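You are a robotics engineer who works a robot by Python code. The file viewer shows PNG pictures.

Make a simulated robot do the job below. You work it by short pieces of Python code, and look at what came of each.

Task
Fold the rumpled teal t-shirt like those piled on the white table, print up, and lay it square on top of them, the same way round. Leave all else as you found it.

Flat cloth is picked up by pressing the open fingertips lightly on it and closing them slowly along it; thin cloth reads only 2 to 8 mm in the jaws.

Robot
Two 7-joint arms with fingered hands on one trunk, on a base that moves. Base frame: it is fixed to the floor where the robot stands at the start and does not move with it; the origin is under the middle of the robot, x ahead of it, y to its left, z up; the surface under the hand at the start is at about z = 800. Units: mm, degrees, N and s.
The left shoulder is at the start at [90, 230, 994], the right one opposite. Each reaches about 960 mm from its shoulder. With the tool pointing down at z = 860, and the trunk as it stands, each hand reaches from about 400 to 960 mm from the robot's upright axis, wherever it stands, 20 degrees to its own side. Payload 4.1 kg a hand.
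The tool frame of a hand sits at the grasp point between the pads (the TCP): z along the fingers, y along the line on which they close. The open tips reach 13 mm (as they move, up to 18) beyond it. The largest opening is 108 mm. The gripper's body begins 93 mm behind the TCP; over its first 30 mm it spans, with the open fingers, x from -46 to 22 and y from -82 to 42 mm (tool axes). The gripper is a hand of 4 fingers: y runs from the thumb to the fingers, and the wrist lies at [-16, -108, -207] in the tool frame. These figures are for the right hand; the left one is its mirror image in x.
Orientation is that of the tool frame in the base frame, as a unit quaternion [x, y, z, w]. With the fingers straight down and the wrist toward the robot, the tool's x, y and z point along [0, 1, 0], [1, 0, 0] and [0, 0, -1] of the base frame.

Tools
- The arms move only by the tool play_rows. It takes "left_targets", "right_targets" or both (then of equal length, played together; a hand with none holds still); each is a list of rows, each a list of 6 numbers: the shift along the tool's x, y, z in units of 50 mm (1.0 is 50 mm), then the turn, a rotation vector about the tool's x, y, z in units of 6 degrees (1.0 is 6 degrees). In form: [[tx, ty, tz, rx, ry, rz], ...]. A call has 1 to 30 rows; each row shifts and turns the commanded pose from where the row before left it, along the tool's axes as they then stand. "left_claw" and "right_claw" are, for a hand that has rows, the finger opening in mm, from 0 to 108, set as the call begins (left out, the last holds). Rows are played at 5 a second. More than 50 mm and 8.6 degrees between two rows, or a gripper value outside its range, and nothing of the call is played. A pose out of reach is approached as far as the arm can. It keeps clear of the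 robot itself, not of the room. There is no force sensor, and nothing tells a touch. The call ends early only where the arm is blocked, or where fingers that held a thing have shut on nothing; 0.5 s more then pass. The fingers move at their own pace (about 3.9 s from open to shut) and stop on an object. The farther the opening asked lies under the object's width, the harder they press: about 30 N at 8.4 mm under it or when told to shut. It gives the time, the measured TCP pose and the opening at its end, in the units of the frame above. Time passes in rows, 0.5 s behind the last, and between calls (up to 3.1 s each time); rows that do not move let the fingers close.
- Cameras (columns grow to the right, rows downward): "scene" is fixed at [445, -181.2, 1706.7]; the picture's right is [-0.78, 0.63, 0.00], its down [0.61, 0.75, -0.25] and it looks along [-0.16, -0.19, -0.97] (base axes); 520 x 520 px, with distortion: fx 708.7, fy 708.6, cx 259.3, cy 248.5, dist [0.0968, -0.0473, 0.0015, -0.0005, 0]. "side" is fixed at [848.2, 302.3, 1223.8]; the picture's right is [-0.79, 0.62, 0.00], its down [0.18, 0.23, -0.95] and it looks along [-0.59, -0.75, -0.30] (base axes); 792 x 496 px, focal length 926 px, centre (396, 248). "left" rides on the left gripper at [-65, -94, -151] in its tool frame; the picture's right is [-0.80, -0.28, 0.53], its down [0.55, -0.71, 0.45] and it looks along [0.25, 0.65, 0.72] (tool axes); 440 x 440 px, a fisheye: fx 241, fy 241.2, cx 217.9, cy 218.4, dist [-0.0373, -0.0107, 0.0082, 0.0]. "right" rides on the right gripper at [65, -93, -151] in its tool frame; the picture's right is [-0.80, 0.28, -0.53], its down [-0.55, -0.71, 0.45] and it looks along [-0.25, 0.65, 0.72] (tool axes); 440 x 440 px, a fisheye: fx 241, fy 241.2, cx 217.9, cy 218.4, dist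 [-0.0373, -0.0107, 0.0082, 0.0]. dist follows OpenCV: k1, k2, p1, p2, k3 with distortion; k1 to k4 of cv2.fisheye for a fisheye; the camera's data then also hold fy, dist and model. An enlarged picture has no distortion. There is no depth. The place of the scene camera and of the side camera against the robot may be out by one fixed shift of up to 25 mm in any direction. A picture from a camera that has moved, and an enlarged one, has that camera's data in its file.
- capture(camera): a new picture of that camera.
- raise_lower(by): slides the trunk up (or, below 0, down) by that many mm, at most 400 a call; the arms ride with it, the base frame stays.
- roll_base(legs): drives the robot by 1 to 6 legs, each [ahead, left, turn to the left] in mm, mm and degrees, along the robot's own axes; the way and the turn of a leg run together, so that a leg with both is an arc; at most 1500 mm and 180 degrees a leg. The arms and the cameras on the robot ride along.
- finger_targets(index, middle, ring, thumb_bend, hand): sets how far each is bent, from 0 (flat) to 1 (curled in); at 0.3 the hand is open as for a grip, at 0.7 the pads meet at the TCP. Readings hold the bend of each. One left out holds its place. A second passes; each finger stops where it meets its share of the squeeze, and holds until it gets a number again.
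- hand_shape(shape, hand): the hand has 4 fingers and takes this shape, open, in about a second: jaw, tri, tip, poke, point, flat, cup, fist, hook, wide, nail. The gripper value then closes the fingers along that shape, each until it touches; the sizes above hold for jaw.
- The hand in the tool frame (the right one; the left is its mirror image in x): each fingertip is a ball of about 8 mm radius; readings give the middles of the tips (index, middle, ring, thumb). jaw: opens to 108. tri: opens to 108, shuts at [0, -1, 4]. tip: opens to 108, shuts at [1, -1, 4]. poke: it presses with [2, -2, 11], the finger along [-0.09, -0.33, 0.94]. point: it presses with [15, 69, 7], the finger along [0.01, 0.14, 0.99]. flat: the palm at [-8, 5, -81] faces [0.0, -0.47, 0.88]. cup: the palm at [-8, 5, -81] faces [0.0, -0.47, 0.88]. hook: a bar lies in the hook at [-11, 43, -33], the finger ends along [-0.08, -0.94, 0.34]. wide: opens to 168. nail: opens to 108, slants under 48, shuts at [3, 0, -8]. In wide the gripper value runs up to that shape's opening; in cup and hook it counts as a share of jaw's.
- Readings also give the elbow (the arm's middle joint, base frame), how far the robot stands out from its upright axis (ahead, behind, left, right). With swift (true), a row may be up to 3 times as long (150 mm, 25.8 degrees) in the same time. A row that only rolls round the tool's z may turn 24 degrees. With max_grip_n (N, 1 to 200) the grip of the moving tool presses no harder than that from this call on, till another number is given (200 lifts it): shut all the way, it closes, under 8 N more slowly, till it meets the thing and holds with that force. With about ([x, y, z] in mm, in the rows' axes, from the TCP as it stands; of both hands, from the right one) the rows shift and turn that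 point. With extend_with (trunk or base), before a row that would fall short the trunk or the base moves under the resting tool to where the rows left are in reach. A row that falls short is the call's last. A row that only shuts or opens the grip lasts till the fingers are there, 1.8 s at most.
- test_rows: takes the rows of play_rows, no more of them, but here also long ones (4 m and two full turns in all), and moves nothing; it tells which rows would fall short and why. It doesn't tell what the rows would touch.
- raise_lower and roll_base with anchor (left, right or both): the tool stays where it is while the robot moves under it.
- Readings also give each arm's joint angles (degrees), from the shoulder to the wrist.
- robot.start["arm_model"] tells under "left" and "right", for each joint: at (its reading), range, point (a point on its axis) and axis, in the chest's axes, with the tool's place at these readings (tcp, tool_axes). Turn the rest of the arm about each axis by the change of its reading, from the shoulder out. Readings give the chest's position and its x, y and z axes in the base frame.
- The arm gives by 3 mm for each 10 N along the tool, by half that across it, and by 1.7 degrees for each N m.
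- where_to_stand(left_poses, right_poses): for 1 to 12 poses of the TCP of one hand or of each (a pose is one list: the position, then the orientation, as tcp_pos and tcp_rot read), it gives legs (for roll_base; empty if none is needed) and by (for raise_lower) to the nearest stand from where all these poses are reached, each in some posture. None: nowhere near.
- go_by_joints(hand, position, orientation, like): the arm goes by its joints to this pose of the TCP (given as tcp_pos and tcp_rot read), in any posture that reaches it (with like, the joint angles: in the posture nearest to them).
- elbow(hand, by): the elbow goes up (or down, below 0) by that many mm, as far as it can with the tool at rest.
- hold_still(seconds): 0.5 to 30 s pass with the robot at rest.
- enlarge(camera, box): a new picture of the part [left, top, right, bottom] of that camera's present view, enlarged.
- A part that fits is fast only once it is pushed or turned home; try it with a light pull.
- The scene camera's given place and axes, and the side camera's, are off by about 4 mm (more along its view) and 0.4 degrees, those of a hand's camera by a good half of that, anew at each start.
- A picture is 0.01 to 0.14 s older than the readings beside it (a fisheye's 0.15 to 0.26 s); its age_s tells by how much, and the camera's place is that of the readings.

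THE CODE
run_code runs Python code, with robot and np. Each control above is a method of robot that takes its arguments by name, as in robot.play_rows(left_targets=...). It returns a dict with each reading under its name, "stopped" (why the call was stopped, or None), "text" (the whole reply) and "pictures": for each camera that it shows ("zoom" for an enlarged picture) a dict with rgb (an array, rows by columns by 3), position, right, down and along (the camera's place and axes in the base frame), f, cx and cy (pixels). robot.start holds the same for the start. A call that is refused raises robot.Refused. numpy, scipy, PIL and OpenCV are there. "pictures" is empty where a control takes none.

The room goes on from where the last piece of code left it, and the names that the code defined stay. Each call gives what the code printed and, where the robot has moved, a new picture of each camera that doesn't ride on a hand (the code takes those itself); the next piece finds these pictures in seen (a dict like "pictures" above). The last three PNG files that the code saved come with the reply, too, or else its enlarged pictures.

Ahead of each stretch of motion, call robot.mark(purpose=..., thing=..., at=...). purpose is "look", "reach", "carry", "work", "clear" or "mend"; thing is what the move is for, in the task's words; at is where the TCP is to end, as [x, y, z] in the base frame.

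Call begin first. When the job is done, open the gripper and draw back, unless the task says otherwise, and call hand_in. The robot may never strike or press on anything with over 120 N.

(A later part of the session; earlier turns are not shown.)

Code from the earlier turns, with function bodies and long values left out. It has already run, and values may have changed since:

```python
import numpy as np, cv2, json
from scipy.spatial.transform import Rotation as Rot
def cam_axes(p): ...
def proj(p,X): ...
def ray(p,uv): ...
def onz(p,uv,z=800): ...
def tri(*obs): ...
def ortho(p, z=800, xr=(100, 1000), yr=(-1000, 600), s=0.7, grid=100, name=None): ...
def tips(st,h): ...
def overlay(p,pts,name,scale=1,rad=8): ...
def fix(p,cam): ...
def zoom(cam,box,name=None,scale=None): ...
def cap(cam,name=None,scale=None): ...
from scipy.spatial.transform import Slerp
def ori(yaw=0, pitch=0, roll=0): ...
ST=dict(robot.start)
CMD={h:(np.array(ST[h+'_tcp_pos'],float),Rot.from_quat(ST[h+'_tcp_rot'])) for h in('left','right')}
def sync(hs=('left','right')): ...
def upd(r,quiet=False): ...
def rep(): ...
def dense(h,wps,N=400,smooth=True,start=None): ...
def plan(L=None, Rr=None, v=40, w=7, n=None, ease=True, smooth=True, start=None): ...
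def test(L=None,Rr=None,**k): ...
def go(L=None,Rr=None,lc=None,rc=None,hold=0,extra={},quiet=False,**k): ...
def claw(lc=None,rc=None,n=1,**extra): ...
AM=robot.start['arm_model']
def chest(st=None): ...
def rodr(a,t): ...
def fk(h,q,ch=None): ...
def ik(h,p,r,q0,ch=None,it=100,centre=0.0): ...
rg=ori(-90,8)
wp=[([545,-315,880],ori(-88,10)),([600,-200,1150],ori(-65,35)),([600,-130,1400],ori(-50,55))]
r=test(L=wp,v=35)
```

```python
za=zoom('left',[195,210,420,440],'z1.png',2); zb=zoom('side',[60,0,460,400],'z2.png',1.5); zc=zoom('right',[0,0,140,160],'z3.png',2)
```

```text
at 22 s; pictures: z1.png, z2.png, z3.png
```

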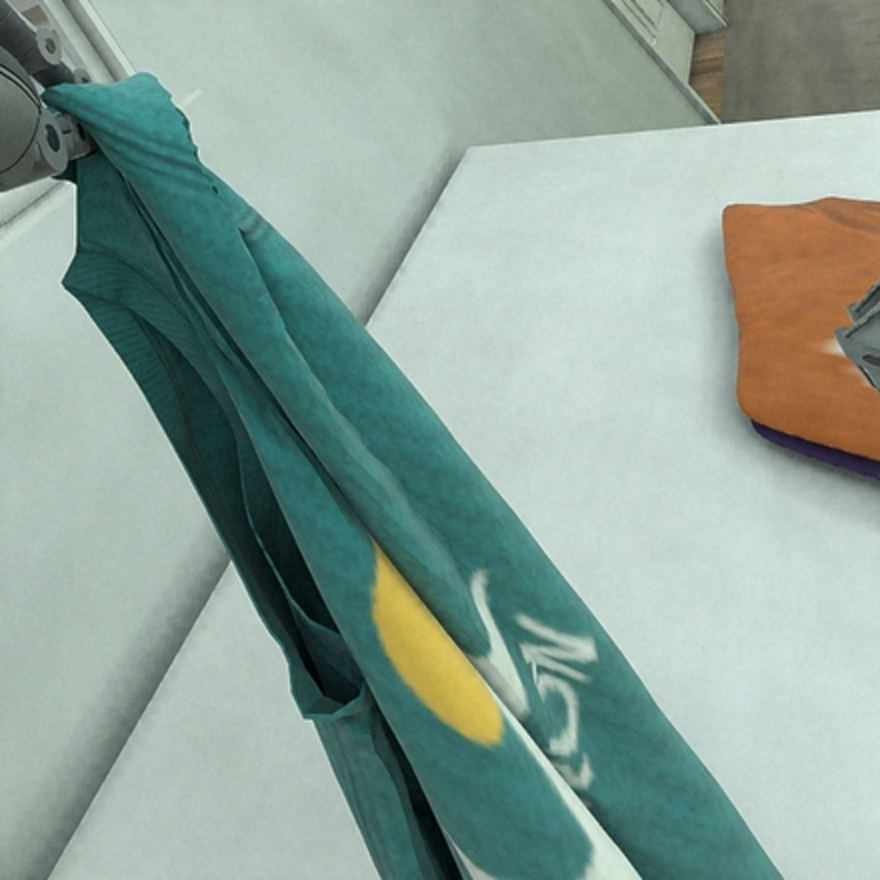

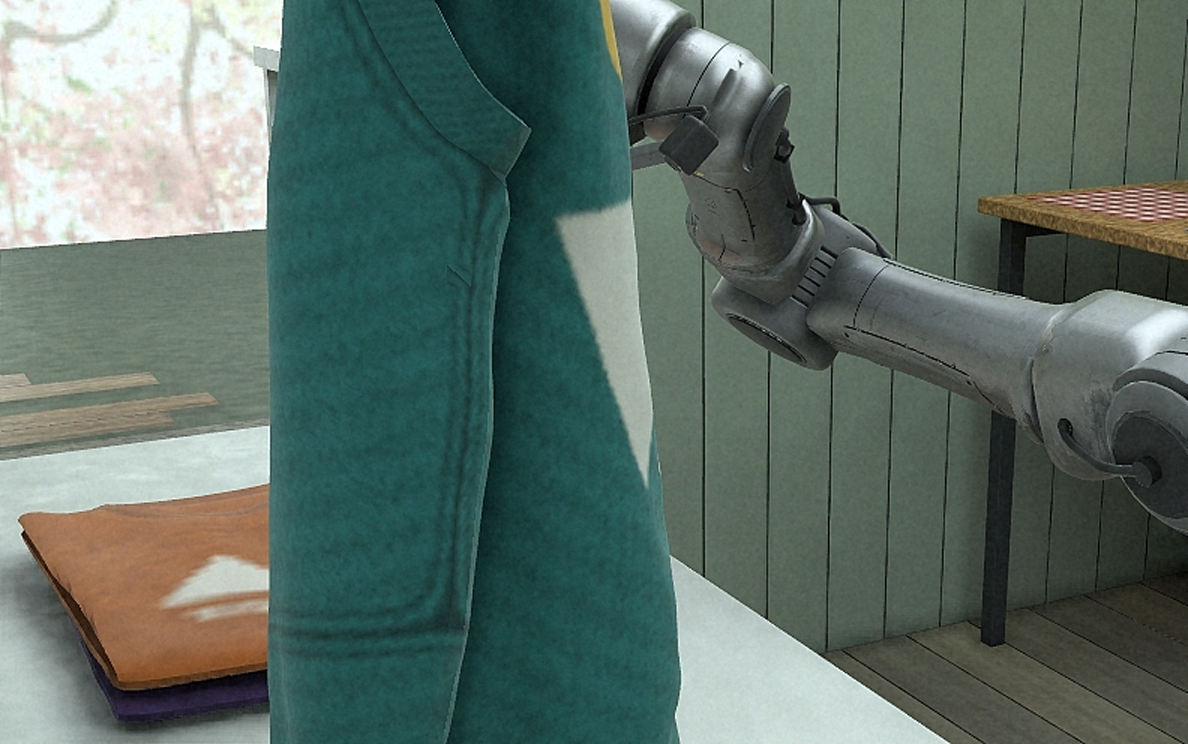

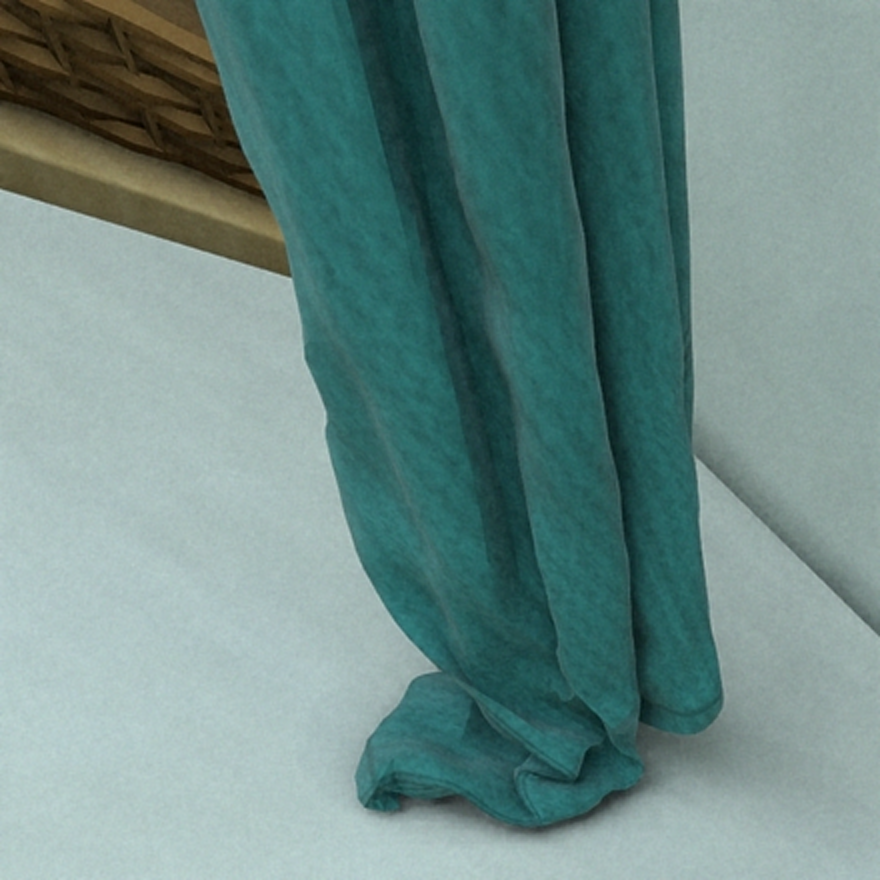

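```python
N2,e=tri((za,(305,715)),(zb,(530,130))); print('neck tip',N2,e)
zd=zoom('left',[280,400,340,440],'z1.png',2)
print({k:v for k,v in zd.items() if k!='rgb'})
ze=zoom('scene',[80,400,290,520],'z2.png',1.6)
```

```text
neck tip [ 605.4  -92.1 1174.3] [0.45083504292133875, 0.4508350429215692]
{'position': array([ 434.8,  -37.3, 1409.7]), 'right': array([-0.4, -0.7, -0.5]), 'down': array([ 0.4,  0.4, -0.8]), 'along': array([ 0.8, -0.6,  0.1]), 'f': 1237.8, 'cx': -361.5, 'cy': -1250.5, 'age_s': 0.198}
at 22 s; pictures: z1.png, z2.png
```

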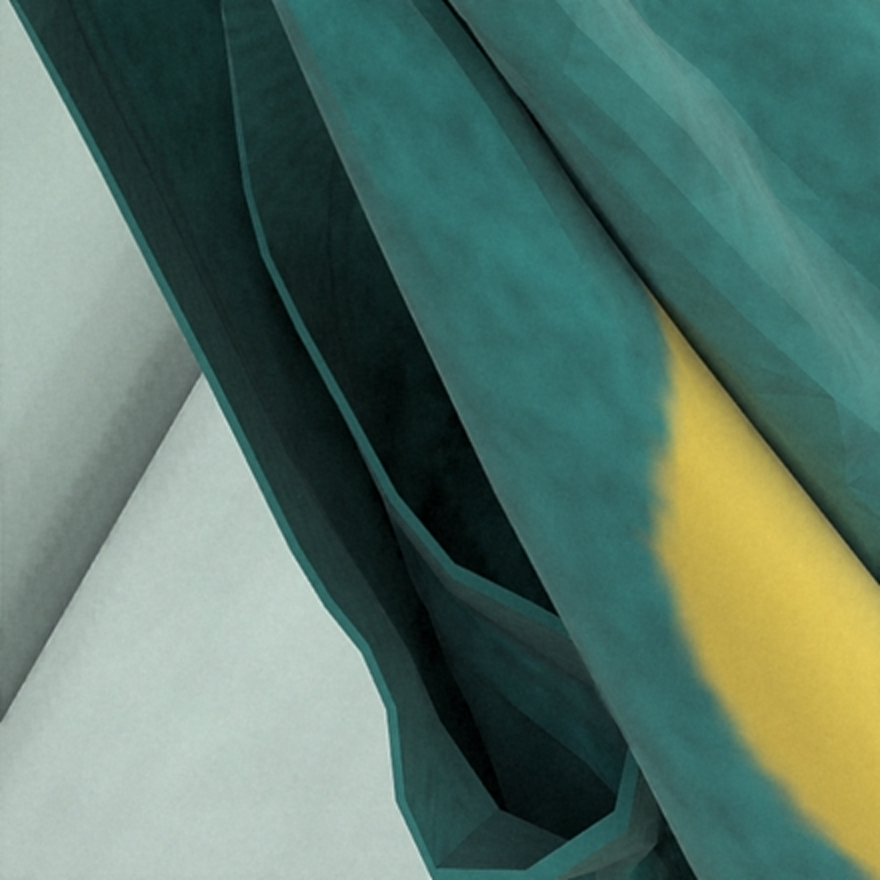

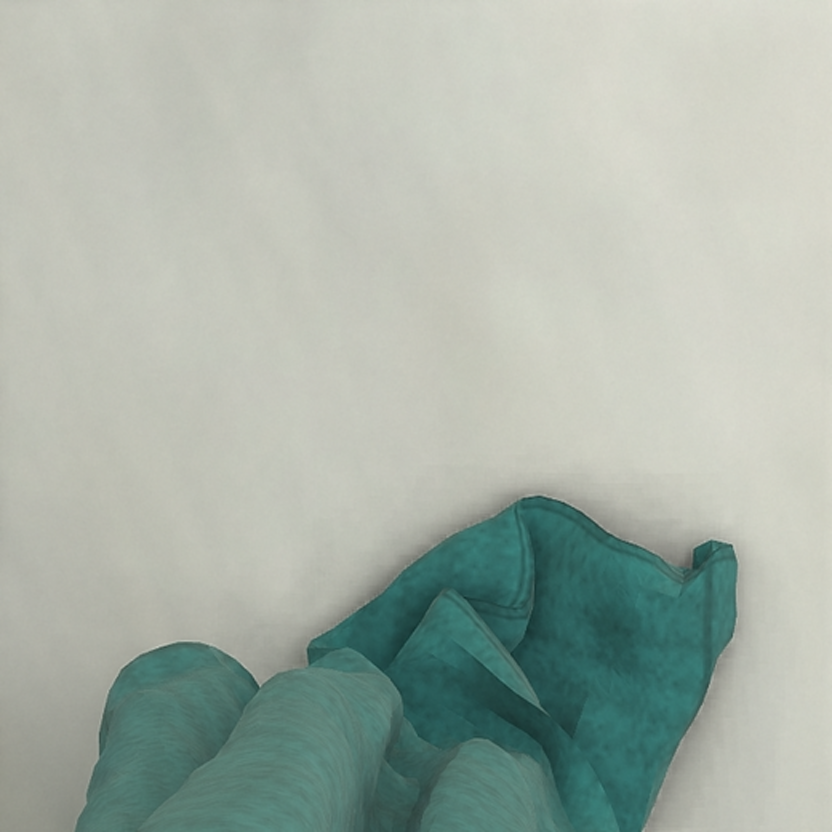

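```python
def trunk(by,**k):
    z0=ST['chest position'][2]
    r=robot.raise_lower(by=by,**k); upd(r,quiet=True); sync(); rep(); return r
def shake(heading,down=0,h='right'):
    # handshake pose: tool z horizontal along heading (tilted down by 'down'), index finger on top
    a=np.radians(heading); d=np.radians(down)
    z=np.array([np.cos(a)*np.cos(d),np.sin(a)*np.cos(d),-np.sin(d)])
    y=np.array([np.sin(a),-np.cos(a),0])*(1 if h=='right' else -1)
    return Rot.from_matrix(np.stack([np.cross(y,z),y,z],1))
def sim(L=None,Rr=None,ch=None,q=None,start=None,every=3,**k):
    pl=plan(L,Rr,start=start,**k); out={}
    for h,d in pl.items():
        qq=(q or {}).get(h,ST[h+'_joint angles'])
        for i,(p,r) in enumerate(zip(d['P'],d['R'])):
            qq,e,pts=ik(h,p,r,qq,ch)
            if i%every==every-1 or i==len(d['P'])-1: print(h,i,p,'q',qq.round(),'e',round(e,1),'elb',pts[3].round(),'wr',pts[5].round())
        out[h]=qq
    return out
robot.mark(purpose='work',thing='teal t-shirt, lifted by one shoulder to hang out',at=[600,-130,1540])
trunk(140)
Lw=[([670,30,1540],ori(25,55))]; Rw=[([520,-130,1170],shake(50,10))]
sim(Lw,Rw); test(Lw,Rw)
```

```text
t 24.0 base [0.1, -0.6, -0.0] chest z 1103.9
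  left [601.0, -130.5, 1539.0] err [0. 0. 0.] 0.0 open 0.0 q [110.9, 35.3, -37.1, 89.0, 59.0, -55.8, 44.2] elb [427.0, 281.0, 1311.0]
  right [419.9, -472.3, 1096.2] err [0. 0. 0.] 0.0 open 107.8 q [-18.0, 88.8, 54.7, 134.4, 92.6, -88.3, 39.6] elb [51.0, -623.0, 1122.0]
left 2 [ 612.5 -103.8 1539.2] q [112.  36. -41.  91.  49. -64.  53.] e 0.0 elb [ 422.  284. 1320.] wr [ 439.   50. 1570.]
left 5 [ 627.8  -68.1 1539.4] q [116.  37. -46.  91.  40. -76.  61.] e 0.0 elb [ 412.  280. 1337.] wr [ 417.   29. 1570.]
left 8 [ 643.2  -32.4 1539.6] q [119.  36. -53.  88.  34. -88.  65.] e 0.0 elb [ 403.  265. 1355.] wr [ 413.    1. 1570.]
left 11 [ 658.5    3.2 1539.8] q [123.  33. -59.  81.  29. -98.  67.] e 0.0 elb [ 395.  242. 1368.] wr [ 429.  -31. 1570.]
left 14 [ 670.   30. 1540.] q [ 125.   31.  -65.   73.   27. -104.   68.] e 0.3 elb [ 390.  219. 1375.] wr [ 453.  -53. 1570.]
right 2 [ 436.6 -415.2 1108.5] q [-16.  89.  52. 137.  93. -80.  56.] e 0.0 elb [  58. -623. 1124.] wr [ 309. -465. 1299.]
right 5 [ 458.8 -339.2 1124.9] q [-64.  98.  85. 142.  86. -50.  81.] e 4.5 elb [  25. -606. 1214.] wr [ 309. -426. 1283.]
right 8 [ 481.1 -263.1 1141.3] q [-64. 106.  80. 142.  72. -39. 109.] e 31.9 elb [  71. -601. 1233.] wr [ 337. -386. 1272.]
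right 11 [ 503.3 -187.1 1157.7] q [-64. 115.  65. 142.  18. -33. 167.] e 38.9 elb [ 131. -587. 1250.] wr [ 342. -322. 1224.]
right 14 [ 520. -130. 1170.] q [-64. 125.  78. 142.  37. -46. 167.] e 70.6 elb [ 188. -556. 1278.] wr [ 354. -258. 1268.]
15 rows: right hand would fall short: row 7, 8, 9, 10, 11, 12, 13, 14, 15 (row 7: joint 4 at its end (1 is at the shoulder); short by 22.0 mm and 5.0 degrees; the last pose is in reach with the trunk moved by -50.0 mm; with extend_with the robot looks for a place from which the rows are in reach)
left fingertips at the last pose, as now bent (base frame): [[683.0, 23.0, 1544.0], [661.0, 40.0, 1537.0], [656.0, 54.0, 1539.0], [669.0, 28.0, 1534.0]]
right fingertips at the last pose, as now bent (base frame): [[569.0, -164.0, 1180.0], [568.0, -167.0, 1161.0], [563.0, -172.0, 1144.0], [472.0, -89.0, 1164.0]]
at 25 s; pictures: scene, side
```

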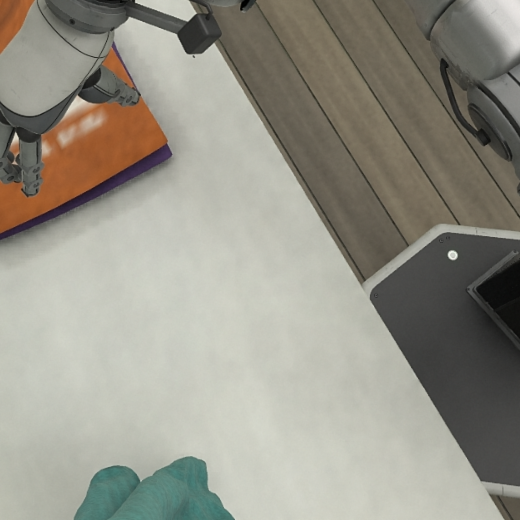

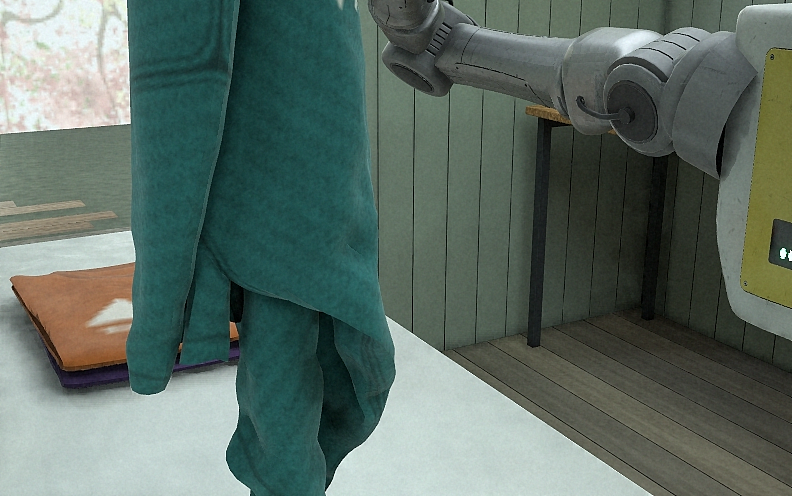

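```python
Lw=[([670,-70,1540],ori(-12,55)),([735,10,1540],ori(25,55))]
rm=Slerp([0,1],Rot.concatenate([CMD['right'][1],shake(52,10)]))(0.5)
Rw=[([580,-380,1120],rm),([610,-150,1170],shake(52,10))]
sim(Lw,Rw); r=test(Lw,Rw)
```

```text
left 2 [ 626.3 -110.9 1539.5] q [113.  35. -42.  88.  48. -63.  53.] e 0.0 elb [ 423.  273. 1321.] wr [ 449.   39. 1570.]
left 5 [ 659.2  -80.8 1540. ] q [117.  33. -49.  84.  37. -74.  60.] e 0.0 elb [ 415.  255. 1338.] wr [ 444.    6. 1570.]
left 8 [ 691.2  -46.7 1540. ] q [121.  30. -56.  76.  30. -84.  64.] e 0.0 elb [ 407.  227. 1352.] wr [ 460.  -30. 1570.]
left 11 [ 722.3   -7.6 1540. ] q [124.  25. -63.  62.  26. -90.  66.] e 0.0 elb [ 398.  188. 1361.] wr [ 497.  -62. 1570.]
left 13 [ 735.   10. 1540.] q [126.  22. -67.  54.  25. -92.  66.] e 0.0 elb [ 393.  166. 1362.] wr [ 518.  -73. 1570.]
right 2 [ 496.2 -452.5 1102.1] q [-15.  95.  42. 126.  92. -69.  49.] e 0.0 elb [  72. -620. 1158.] wr [ 368. -505. 1291.]
right 5 [ 568.2 -400.7 1115. ] q [-13. 105.  28. 124.  89. -43.  70.] e 0.1 elb [  93. -607. 1212.] wr [ 412. -490. 1265.]
right 8 [ 594.7 -325.7 1132.5] q [-19. 113.  19. 129.  48. -20. 127.] e 0.1 elb [ 108. -590. 1254.] wr [ 411. -432. 1231.]
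right 11 [ 608.5 -208.  1157.8] q [-31. 125.  35. 131.  37. -26. 163.] e 51.1 elb [ 152. -550. 1313.] wr [ 411. -331. 1266.]
right 13 [ 610. -150. 1170.] q [-31. 133.  42. 130.  50. -28. 163.] e 84.9 elb [ 174. -518. 1345.] wr [ 420. -285. 1298.]
14 rows: every row is in reach
left fingertips at the last pose, as now bent (base frame): [[748.0, 3.0, 1544.0], [726.0, 20.0, 1537.0], [722.0, 34.0, 1539.0], [733.0, 8.0, 1535.0]]
right fingertips at the last pose, as now bent (base frame): [[660.0, -182.0, 1181.0], [659.0, -185.0, 1162.0], [655.0, -191.0, 1145.0], [561.0, -110.0, 1165.0]]
at 25 s; pictures: scene, side
```

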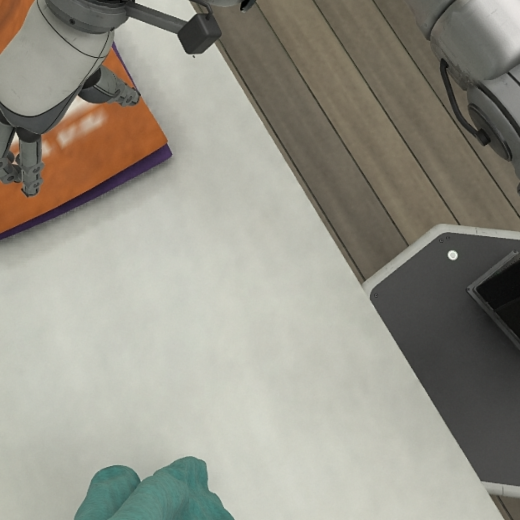

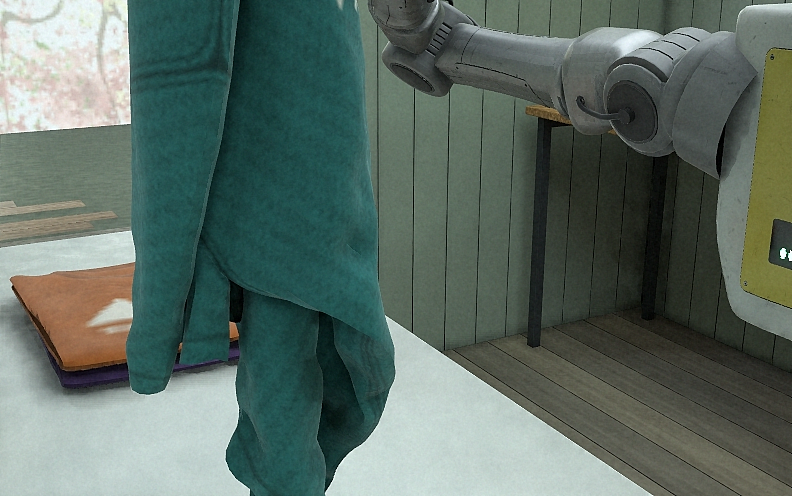

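```python
for dn,hd in((35,55),(45,55)):
    rt=shake(hd,dn); rm=Slerp([0,1],Rot.concatenate([CMD['right'][1],rt]))(0.5)
    tgt=np.array([705,-15,1190.]); pre=tgt-rt.apply([0,0,130])
    Rw=[([570,-370,1170],rm),(pre,rt),(tgt,rt)]
    print(dn,hd); sim(None,Rw); r=test(None,Rw)
```

```text
35 55
right 2 [ 502.5 -432.4 1131.2] q [-15. 102.  43. 125.  94. -70.  53.] e 0.0 elb [  85. -610. 1202.] wr [ 377. -477. 1324.]
right 5 [ 575.2 -360.6 1175. ] q [-17. 118.  37. 121.  95. -48.  77.] e 0.0 elb [ 115. -572. 1291.] wr [ 425. -431. 1340.]
right 8 [ 606.3 -253.2 1224.8] q [-19. 132.  39. 122.  88. -37. 107.] e 0.0 elb [ 146. -516. 1359.] wr [ 438. -334. 1366.]
right 11 [ 631.9 -135.2 1261.4] q [-32. 143.  56. 120.  72. -41. 142.] e 0.1 elb [ 204. -464. 1383.] wr [ 446. -220. 1376.]
right 14 [ 678.7  -46.1 1230.6] q [-48. 144.  65. 120.  51. -38. 159.] e 57.0 elb [ 251. -465. 1350.] wr [ 462. -196. 1326.]
right 16 [ 705.  -15. 1190.] q [-48. 144.  59. 121.  42. -31. 167.] e 99.3 elb [ 252. -467. 1348.] wr [ 466. -205. 1296.]
17 rows: every row is in reach
right fingertips at the last pose, as now bent (base frame): [[758.0, -41.0, 1198.0], [753.0, -51.0, 1182.0], [745.0, -62.0, 1170.0], [652.0, 20.0, 1185.0]]
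45 55
right 2 [ 499.5 -433.4 1129.3] q [-15. 103.  43. 126.  94. -71.  53.] e 0.0 elb [  86. -609. 1208.] wr [ 377. -469. 1326.]
right 5 [ 572.8 -365.3 1172.6] q [-18. 120.  38. 120.  96. -52.  74.] e 0.0 elb [ 121. -563. 1304.] wr [ 430. -420. 1350.]
right 8 [ 607.  -264.8 1225.1] q [-20. 135.  42. 117.  97. -44.  96.] e 0.0 elb [ 153. -500. 1373.] wr [ 450. -327. 1387.]
right 11 [ 632.1 -149.9 1271.2] q [-44. 143.  76. 112.  86. -57. 119.] e 0.2 elb [ 232. -467. 1363.] wr [ 461. -217. 1417.]
right 14 [ 667.8  -62.5 1268.1] q [-44. 143.  73. 118.  75. -47. 137.] e 66.2 elb [ 233. -468. 1362.] wr [ 446. -200. 1390.]
right 17 [ 705.  -15. 1190.] q [-44. 143.  58. 123.  53. -33. 155.] e 122.0 elb [ 236. -472. 1355.] wr [ 457. -214. 1312.]
18 rows: every row is in reach
right fingertips at the last pose, as now bent (base frame): [[759.0, -41.0, 1196.0], [752.0, -53.0, 1182.0], [743.0, -65.0, 1172.0], [652.0, 19.0, 1185.0]]
at 25 s; pictures: scene, side
```

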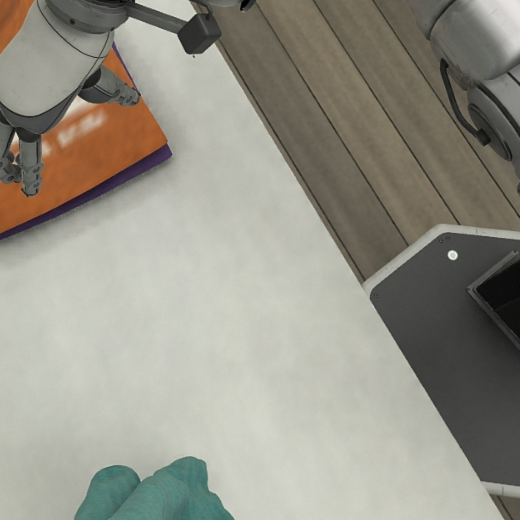

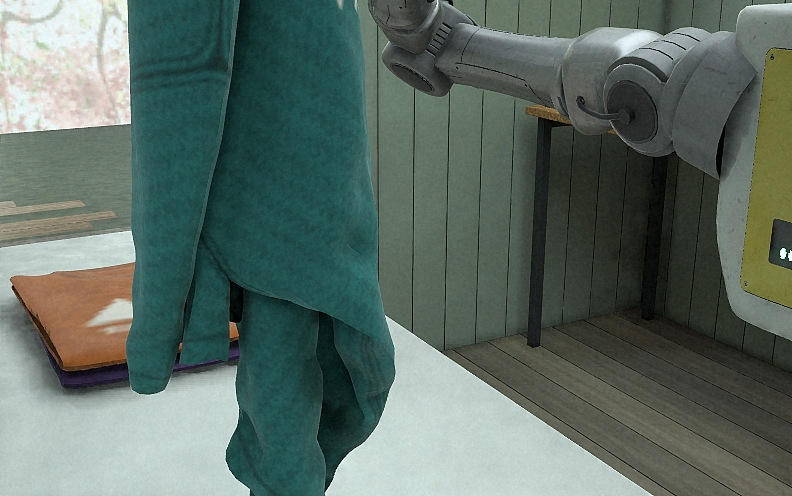

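```python
rt=shake(55,30); rm=Slerp([0,1],Rot.concatenate([CMD['right'][1],rt]))(0.5)
Rw=[([540,-360,1170],rm),([590,-150,1275],rt)]
r=test(Lw,Rw,v=30,w=5)
if 'every row' in r['text']:
    robot.mark(purpose='reach',thing='other shoulder of the teal t-shirt',at=[709,29,1185])
    go(Lw,Rw,v=30,w=5,rc=55,hold=4)
    pl=cap('left','left.png',2); pr=cap('right','right.png',2)
```

```text
18 rows: every row is in reach
left fingertips at the last pose, as now bent (base frame): [[748.0, 3.0, 1544.0], [726.0, 20.0, 1537.0], [721.0, 35.0, 1539.0], [733.0, 8.0, 1535.0]]
right fingertips at the last pose, as now bent (base frame): [[643.0, -176.0, 1283.0], [638.0, -185.0, 1267.0], [631.0, -195.0, 1253.0], [537.0, -115.0, 1270.0]]
t 31.0 base [0.1, -0.6, -0.0] chest z 1103.8
  left [734.3, 10.4, 1541.2] err [-0.7  0.4  1.2] 0.2 open 0.0 q [125.5, 22.8, -65.3, 54.8, 23.6, -92.5, 65.2] elb [393.0, 169.0, 1363.0]
  right [587.9, -148.2, 1277.1] err [-2.1  1.8  2.1] 0.3 open 55.3 q [-21.6, 136.3, 47.3, 130.0, 62.2, -39.6, 157.1] elb [158.0, -493.0, 1377.0]
at 32 s; pictures: scene, side, left.png, right.png
```

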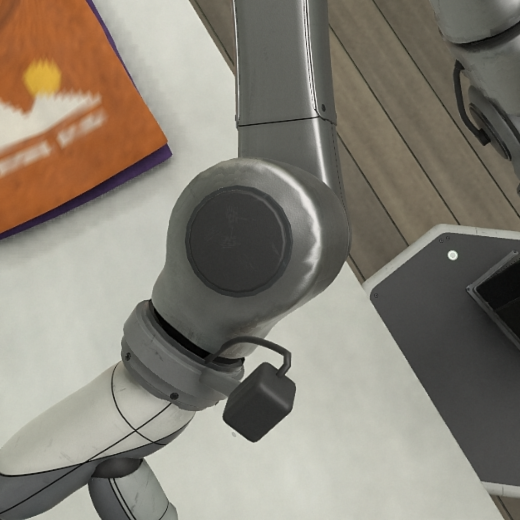

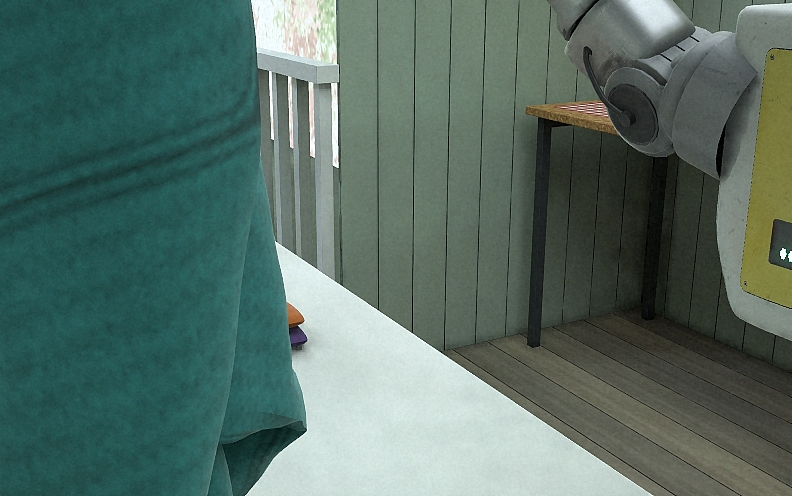

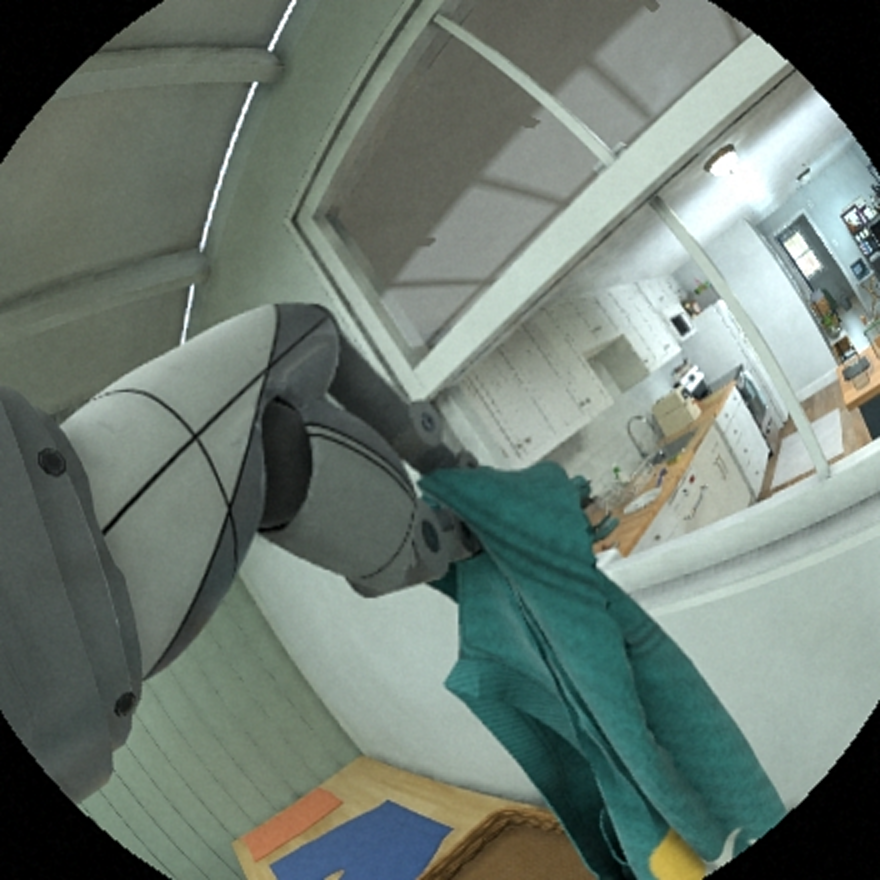

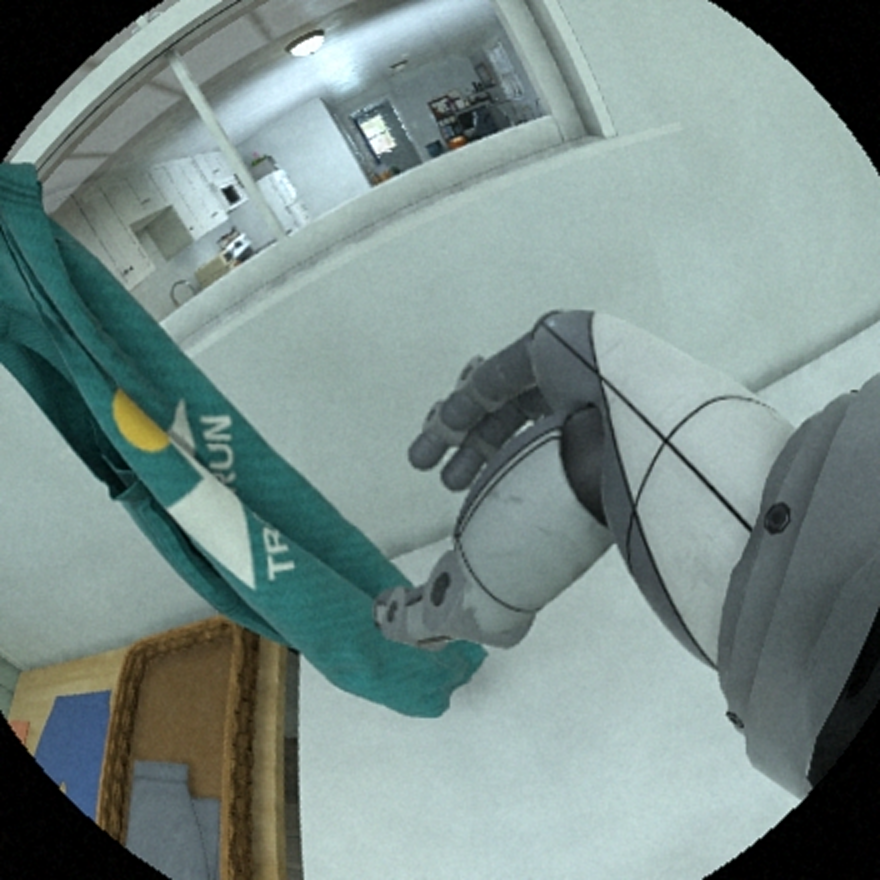

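```python
za=zoom('right',[40,215,150,335],'z1.png',2); zb=zoom('left',[270,380,400,440],'z2.png',2)
print({k:v for k,v in zb.items() if k!='rgb'}); print({k:v for k,v in za.items() if k!='rgb'})
```

```text
{'position': array([ 600.5, -124.1, 1551. ]), 'right': array([ 0.6, -0.6, -0.5]), 'down': array([-0.3,  0.5, -0.8]), 'along': array([0.8, 0.6, 0.1]), 'f': 469.2, 'cx': -126.1, 'cy': -126.1, 'age_s': 0.203}
{'position': array([ 454.3, -175.8, 1408.1]), 'right': array([-0.3, -0.9, -0.4]), 'down': array([-0.5,  0.5, -0.7]), 'along': array([ 0.8,  0. , -0.6]), 'f': 1109.6, 'cx': 1202.3, 'cy': 56.1, 'age_s': 0.178}
at 32 s; pictures: z1.png, z2.png
```

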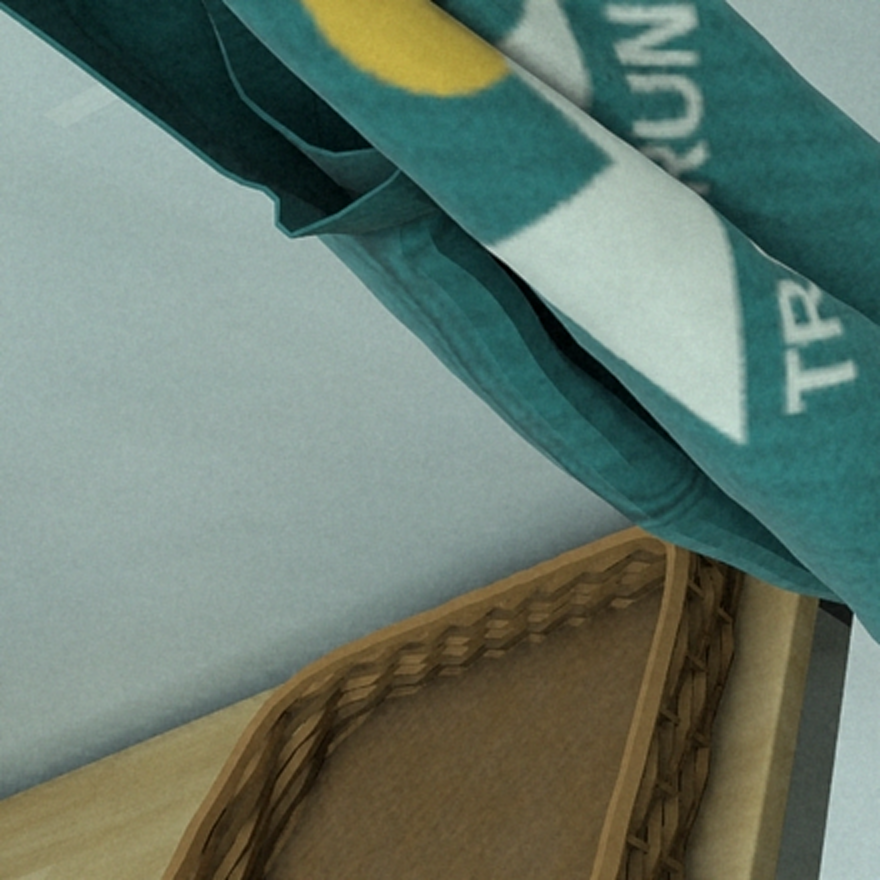

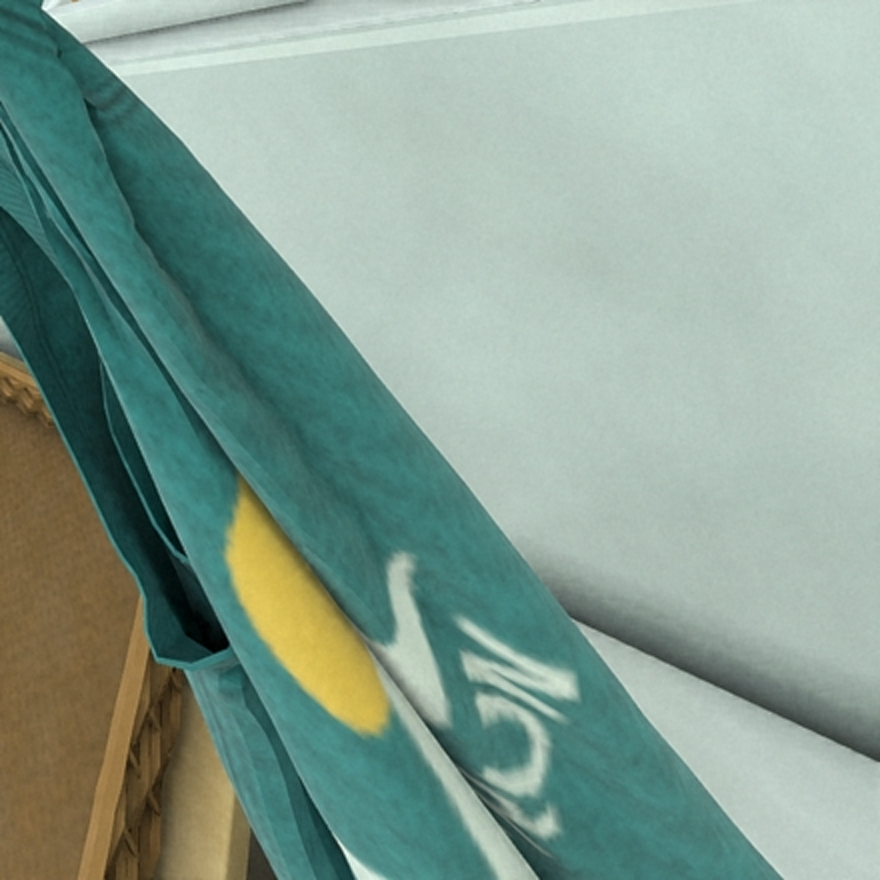

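```python
print('neck',tri((za,(290,237)),(zb,(160,665))))
print('neck base',tri((za,(320,237)),(zb,(188,670))))
print('mount',tri((za,(495,245)),(zb,(340,845))))
print('N',tri((za,(698,2)),(zb,(575,700))))
# a virtual view from each camera toward the flap
def look(cam,X,half,name,scale=2):
    p=cap(cam); uv=proj(p,np.array(X,float)); print(cam,uv)
    H,W=p['rgb'].shape[:2]
    box=[max(0,uv[0]-half),max(0,uv[1]-half),min(W,uv[0]+half),min(H,uv[1]+half)]
    return zoom(cam,box,name,scale)
pl=cap('left'); print(proj(pl,np.array([710,30,1185.])))
zc=zoom('left',[300,300,440,440],'z1.png',2); print(proj(zc,np.array([710,30,1185.])))
zs=cap('side','z2.png'); print(proj(zs,np.array([710,30,1185.])))
```

```text
neck (array([ 694.4,   30.7, 1321.1]), [3.00091999322487, 3.0009199932248034])
neck base (array([ 697.7,   27.1, 1316.4]), [4.614615192774585, 4.614615192774794])
mount (array([ 694. ,    0.7, 1294.4]), [2.924471448359505, 2.92447144835965])
N (array([ 732.4,  -59.2, 1307.3]), [0.743264469487544, 0.7432644694875488])
[338.4 472. ]
[ 414.2 1073.9]
[209.9  92.5]
at 32 s; pictures: z1.png, z2.png
```

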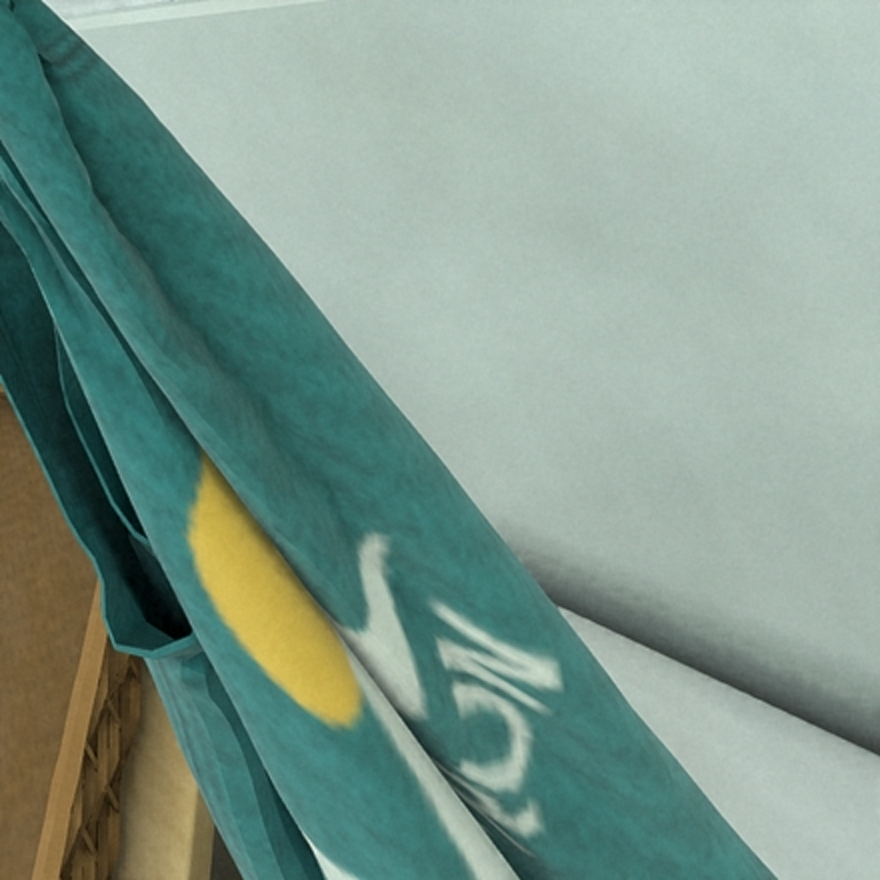

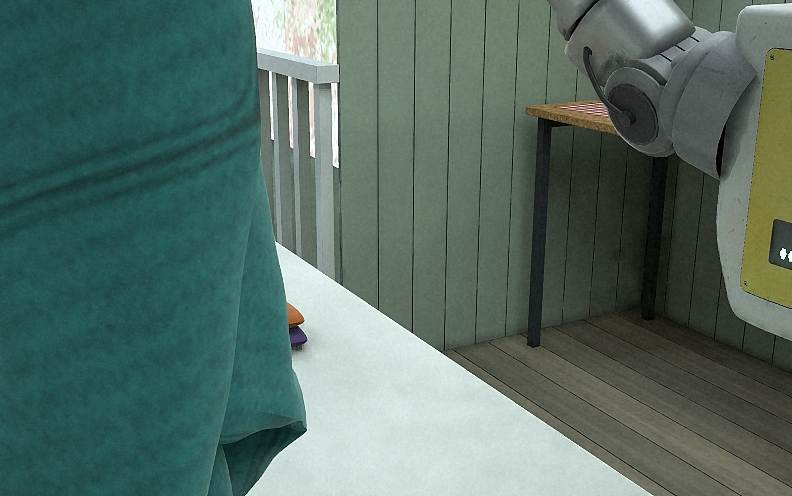

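```python
S2,e=tri((za,(640,520)),(zs,(256,122))); print('seam/edge',S2,e)
S3,e=tri((za,(560,465)),(zs,(252,10))); print('edge above',S3,e)
print('flap px 700,470 depth candidates'); 
for uv in((700,470),(742,440),(680,465),(745,505)):
    d=ray(za,uv); o=za['position']
    print(uv,[ (o+d*(x-o[0])/d[0]).round() for x in(670,690,710,730)])
zd=zoom('right',[85,265,150,330],'z1.png',2)
```

```text
seam/edge [ 711.    62.5 1179.3] [0.08166111956613298, 0.08166111956602351]
edge above [ 710.4   61.5 1213.9] [0.44152105590292867, 0.4415210559029455]
flap px 700,470 depth candidates
(700, 470) [array([ 670.,    2., 1221.]), array([ 690.,   18., 1204.]), array([ 710.,   35., 1186.]), array([ 730.,   51., 1169.])]
(742, 440) [array([ 670.,  -12., 1223.]), array([ 690.,    3., 1206.]), array([ 710.,   18., 1188.]), array([ 730.,   33., 1171.])]
(680, 465) [array([ 670.,    4., 1226.]), array([ 690.,   21., 1209.]), array([ 710.,   37., 1192.]), array([ 730.,   54., 1175.])]
(745, 505) [array([ 670.,    3., 1202.]), array([ 690.,   19., 1183.]), array([ 710.,   36., 1164.]), array([ 730.,   52., 1145.])]
at 32 s; pictures: z1.png
```

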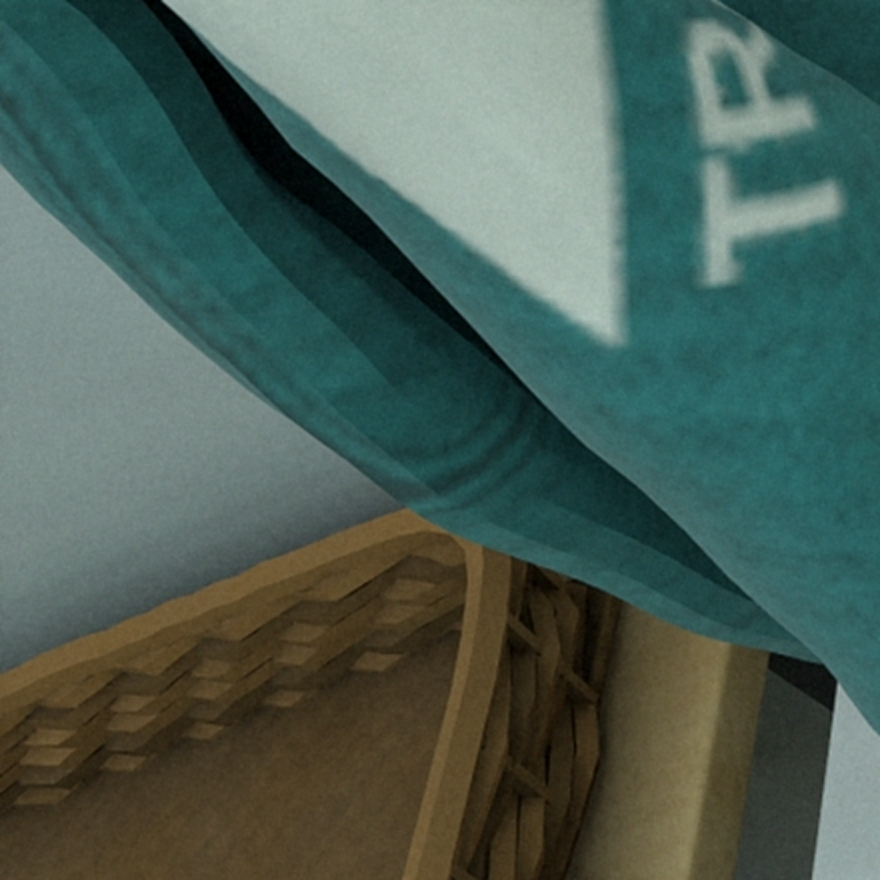

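```python
from scipy.optimize import least_squares
def ik2(h,p,r,q0,ch=None,elbz=None,wq=0.02):
    rg=np.array(AM[h]['range']); Rt=r.as_matrix(); q0=np.clip(np.array(q0,float),rg[:,0]+1.1,rg[:,1]-1.1)
    def f(q):
        P,Rm,pts,_=fk(h,q,ch)
        e=np.r_[np.array(p)-P,200*Rot.from_matrix(Rt@Rm.T).as_rotvec(),wq*(q-q0)]
        return e if elbz is None else np.r_[e,0.05*(pts[3][2]-elbz)]
    s=least_squares(f,q0,bounds=(rg[:,0]+1,rg[:,1]-1),max_nfev=60)
    return s.x,np.linalg.norm(s.fun[:6]),fk(h,s.x,ch)[2]
ik=lambda h,p,r,q0,ch=None: ik2(h,p,r,q0,ch)
for hd,dn in((25,30),(15,30),(25,45),(15,45)):
    rt=shake(hd,dn); tgt=np.array([732,62,1200.])
    Rw=[([630,10,1250],rt),([680,62,1215],rt),(tgt,rt)]
    print(hd,dn); r=test(None,Rw)
    for ez in(1350,1200,1050,950):
        q,e,pts=ik2('right',tgt,rt,[60,80,0,100,30,-70,130],elbz=ez); print('  ',ez,q.round(),round(e,1),pts[3].round(),pts[5].round())
```

```text
25 30
10 rows: right hand would fall short: row 3, 4, 5, 6, 7, 8, 9, 10 (row 3: joint 2 at its end (1 is at the shoulder); short by 17.0 mm and 3.0 degrees; another posture of the arm reaches the last pose; with extend_with the robot looks for a place from which the rows are in reach)
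right fingertips at the last pose, as now bent (base frame): [[752.0, 36.0, 1208.0], [744.0, 32.0, 1192.0], [733.0, 26.0, 1179.0], [716.0, 97.0, 1198.0]]
   1350 [ 105.   30.  -77.   99.   43. -103.  171.] 0.7 [ 458. -253. 1246.] [ 517.   81. 1290.]
   1200 [  98.   27.  -68.   98.   34. -108.  164.] 0.0 [ 470. -245. 1197.] [ 516.   81. 1289.]
   1050 [  86.   16.  -50.   93.   13. -114.  145.] 1.4 [ 475. -203. 1105.] [ 517.   80. 1289.]
   950 [  74.  -17.  -10.   82.  -38. -102.  105.] 0.2 [ 400.  -39. 1000.] [ 516.   81. 1289.]
15 30
11 rows: right hand would fall short: row 3, 4, 5, 6, 7, 8, 9, 10, 11 (row 3: joint 2 at its end (1 is at the shoulder); short by 4.0 mm and 1.0 degrees; another posture of the arm reaches the last pose; with extend_with the robot looks for a place from which the rows are in reach)
right fingertips at the last pose, as now bent (base frame): [[747.0, 32.0, 1208.0], [738.0, 30.0, 1192.0], [727.0, 25.0, 1179.0], [722.0, 99.0, 1198.0]]
   1350 [ 103.   23.  -72.   92.   39. -114.  171.] 1.2 [ 465. -212. 1220.] [ 523.  118. 1290.]
   1200 [ 102.   23.  -72.   92.   39. -114.  171.] 1.1 [ 465. -212. 1219.] [ 523.  117. 1290.]
   1050 [ 102.   23.  -72.   92.   39. -114.  171.] 1.3 [ 466. -212. 1218.] [ 523.  117. 1289.]
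   950 [ 102.   23.  -72.   92.   38. -114.  171.] 1.9 [ 466. -212. 1216.] [ 523.  116. 1289.]
25 45
10 rows: right hand would fall short: row 3, 4, 5, 6, 7, 8, 9, 10 (row 3: joint 2 at its end (1 is at the shoulder); short by 17.0 mm and 3.0 degrees; another posture of the arm reaches the last pose; with extend_with the robot looks for a place from which the rows are in reach)
right fingertips at the last pose, as now bent (base frame): [[754.0, 36.0, 1206.0], [741.0, 30.0, 1193.0], [728.0, 23.0, 1183.0], [715.0, 97.0, 1198.0]]
   1350 [122.  30. -93.  92.  70. -91. 166.] 0.0 [ 413. -225. 1343.] [ 543.   93. 1335.]
   1200 [  99.   22.  -60.   88.   42. -114.  149.] 0.0 [ 469. -213. 1201.] [ 543.   93. 1335.]
   1050 [  99.   22.  -60.   88.   41. -114.  149.] 1.0 [ 470. -212. 1199.] [ 543.   92. 1334.]
   950 [  98.   22.  -60.   88.   41. -114.  149.] 1.6 [ 470. -212. 1197.] [ 543.   92. 1334.]
15 45
11 rows: right hand would fall short: row 3, 4, 5, 6, 7, 8, 9, 10, 11 (row 3: joint 2 at its end (1 is at the shoulder); short by 6.0 mm and 1.0 degrees; another posture of the arm reaches the last pose; with extend_with the robot looks for a place from which the rows are in reach)
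right fingertips at the last pose, as now bent (base frame): [[748.0, 32.0, 1206.0], [735.0, 29.0, 1192.0], [721.0, 24.0, 1183.0], [721.0, 98.0, 1198.0]]
   1350 [123.  25. -94.  85.  75. -97. 171.] 0.0 [ 411. -188. 1343.] [ 551.  126. 1335.]
   1200 [ 108.   22.  -72.   83.   54. -114.  162.] 0.3 [ 455. -193. 1251.] [ 551.  125. 1335.]
   1050 [ 107.   22.  -71.   83.   54. -114.  161.] 1.0 [ 455. -193. 1250.] [ 552.  125. 1334.]
   950 [ 107.   22.  -71.   83.   53. -114.  161.] 1.4 [ 455. -193. 1249.] [ 552.  125. 1334.]
at 32 s; pictures: scene, side
```

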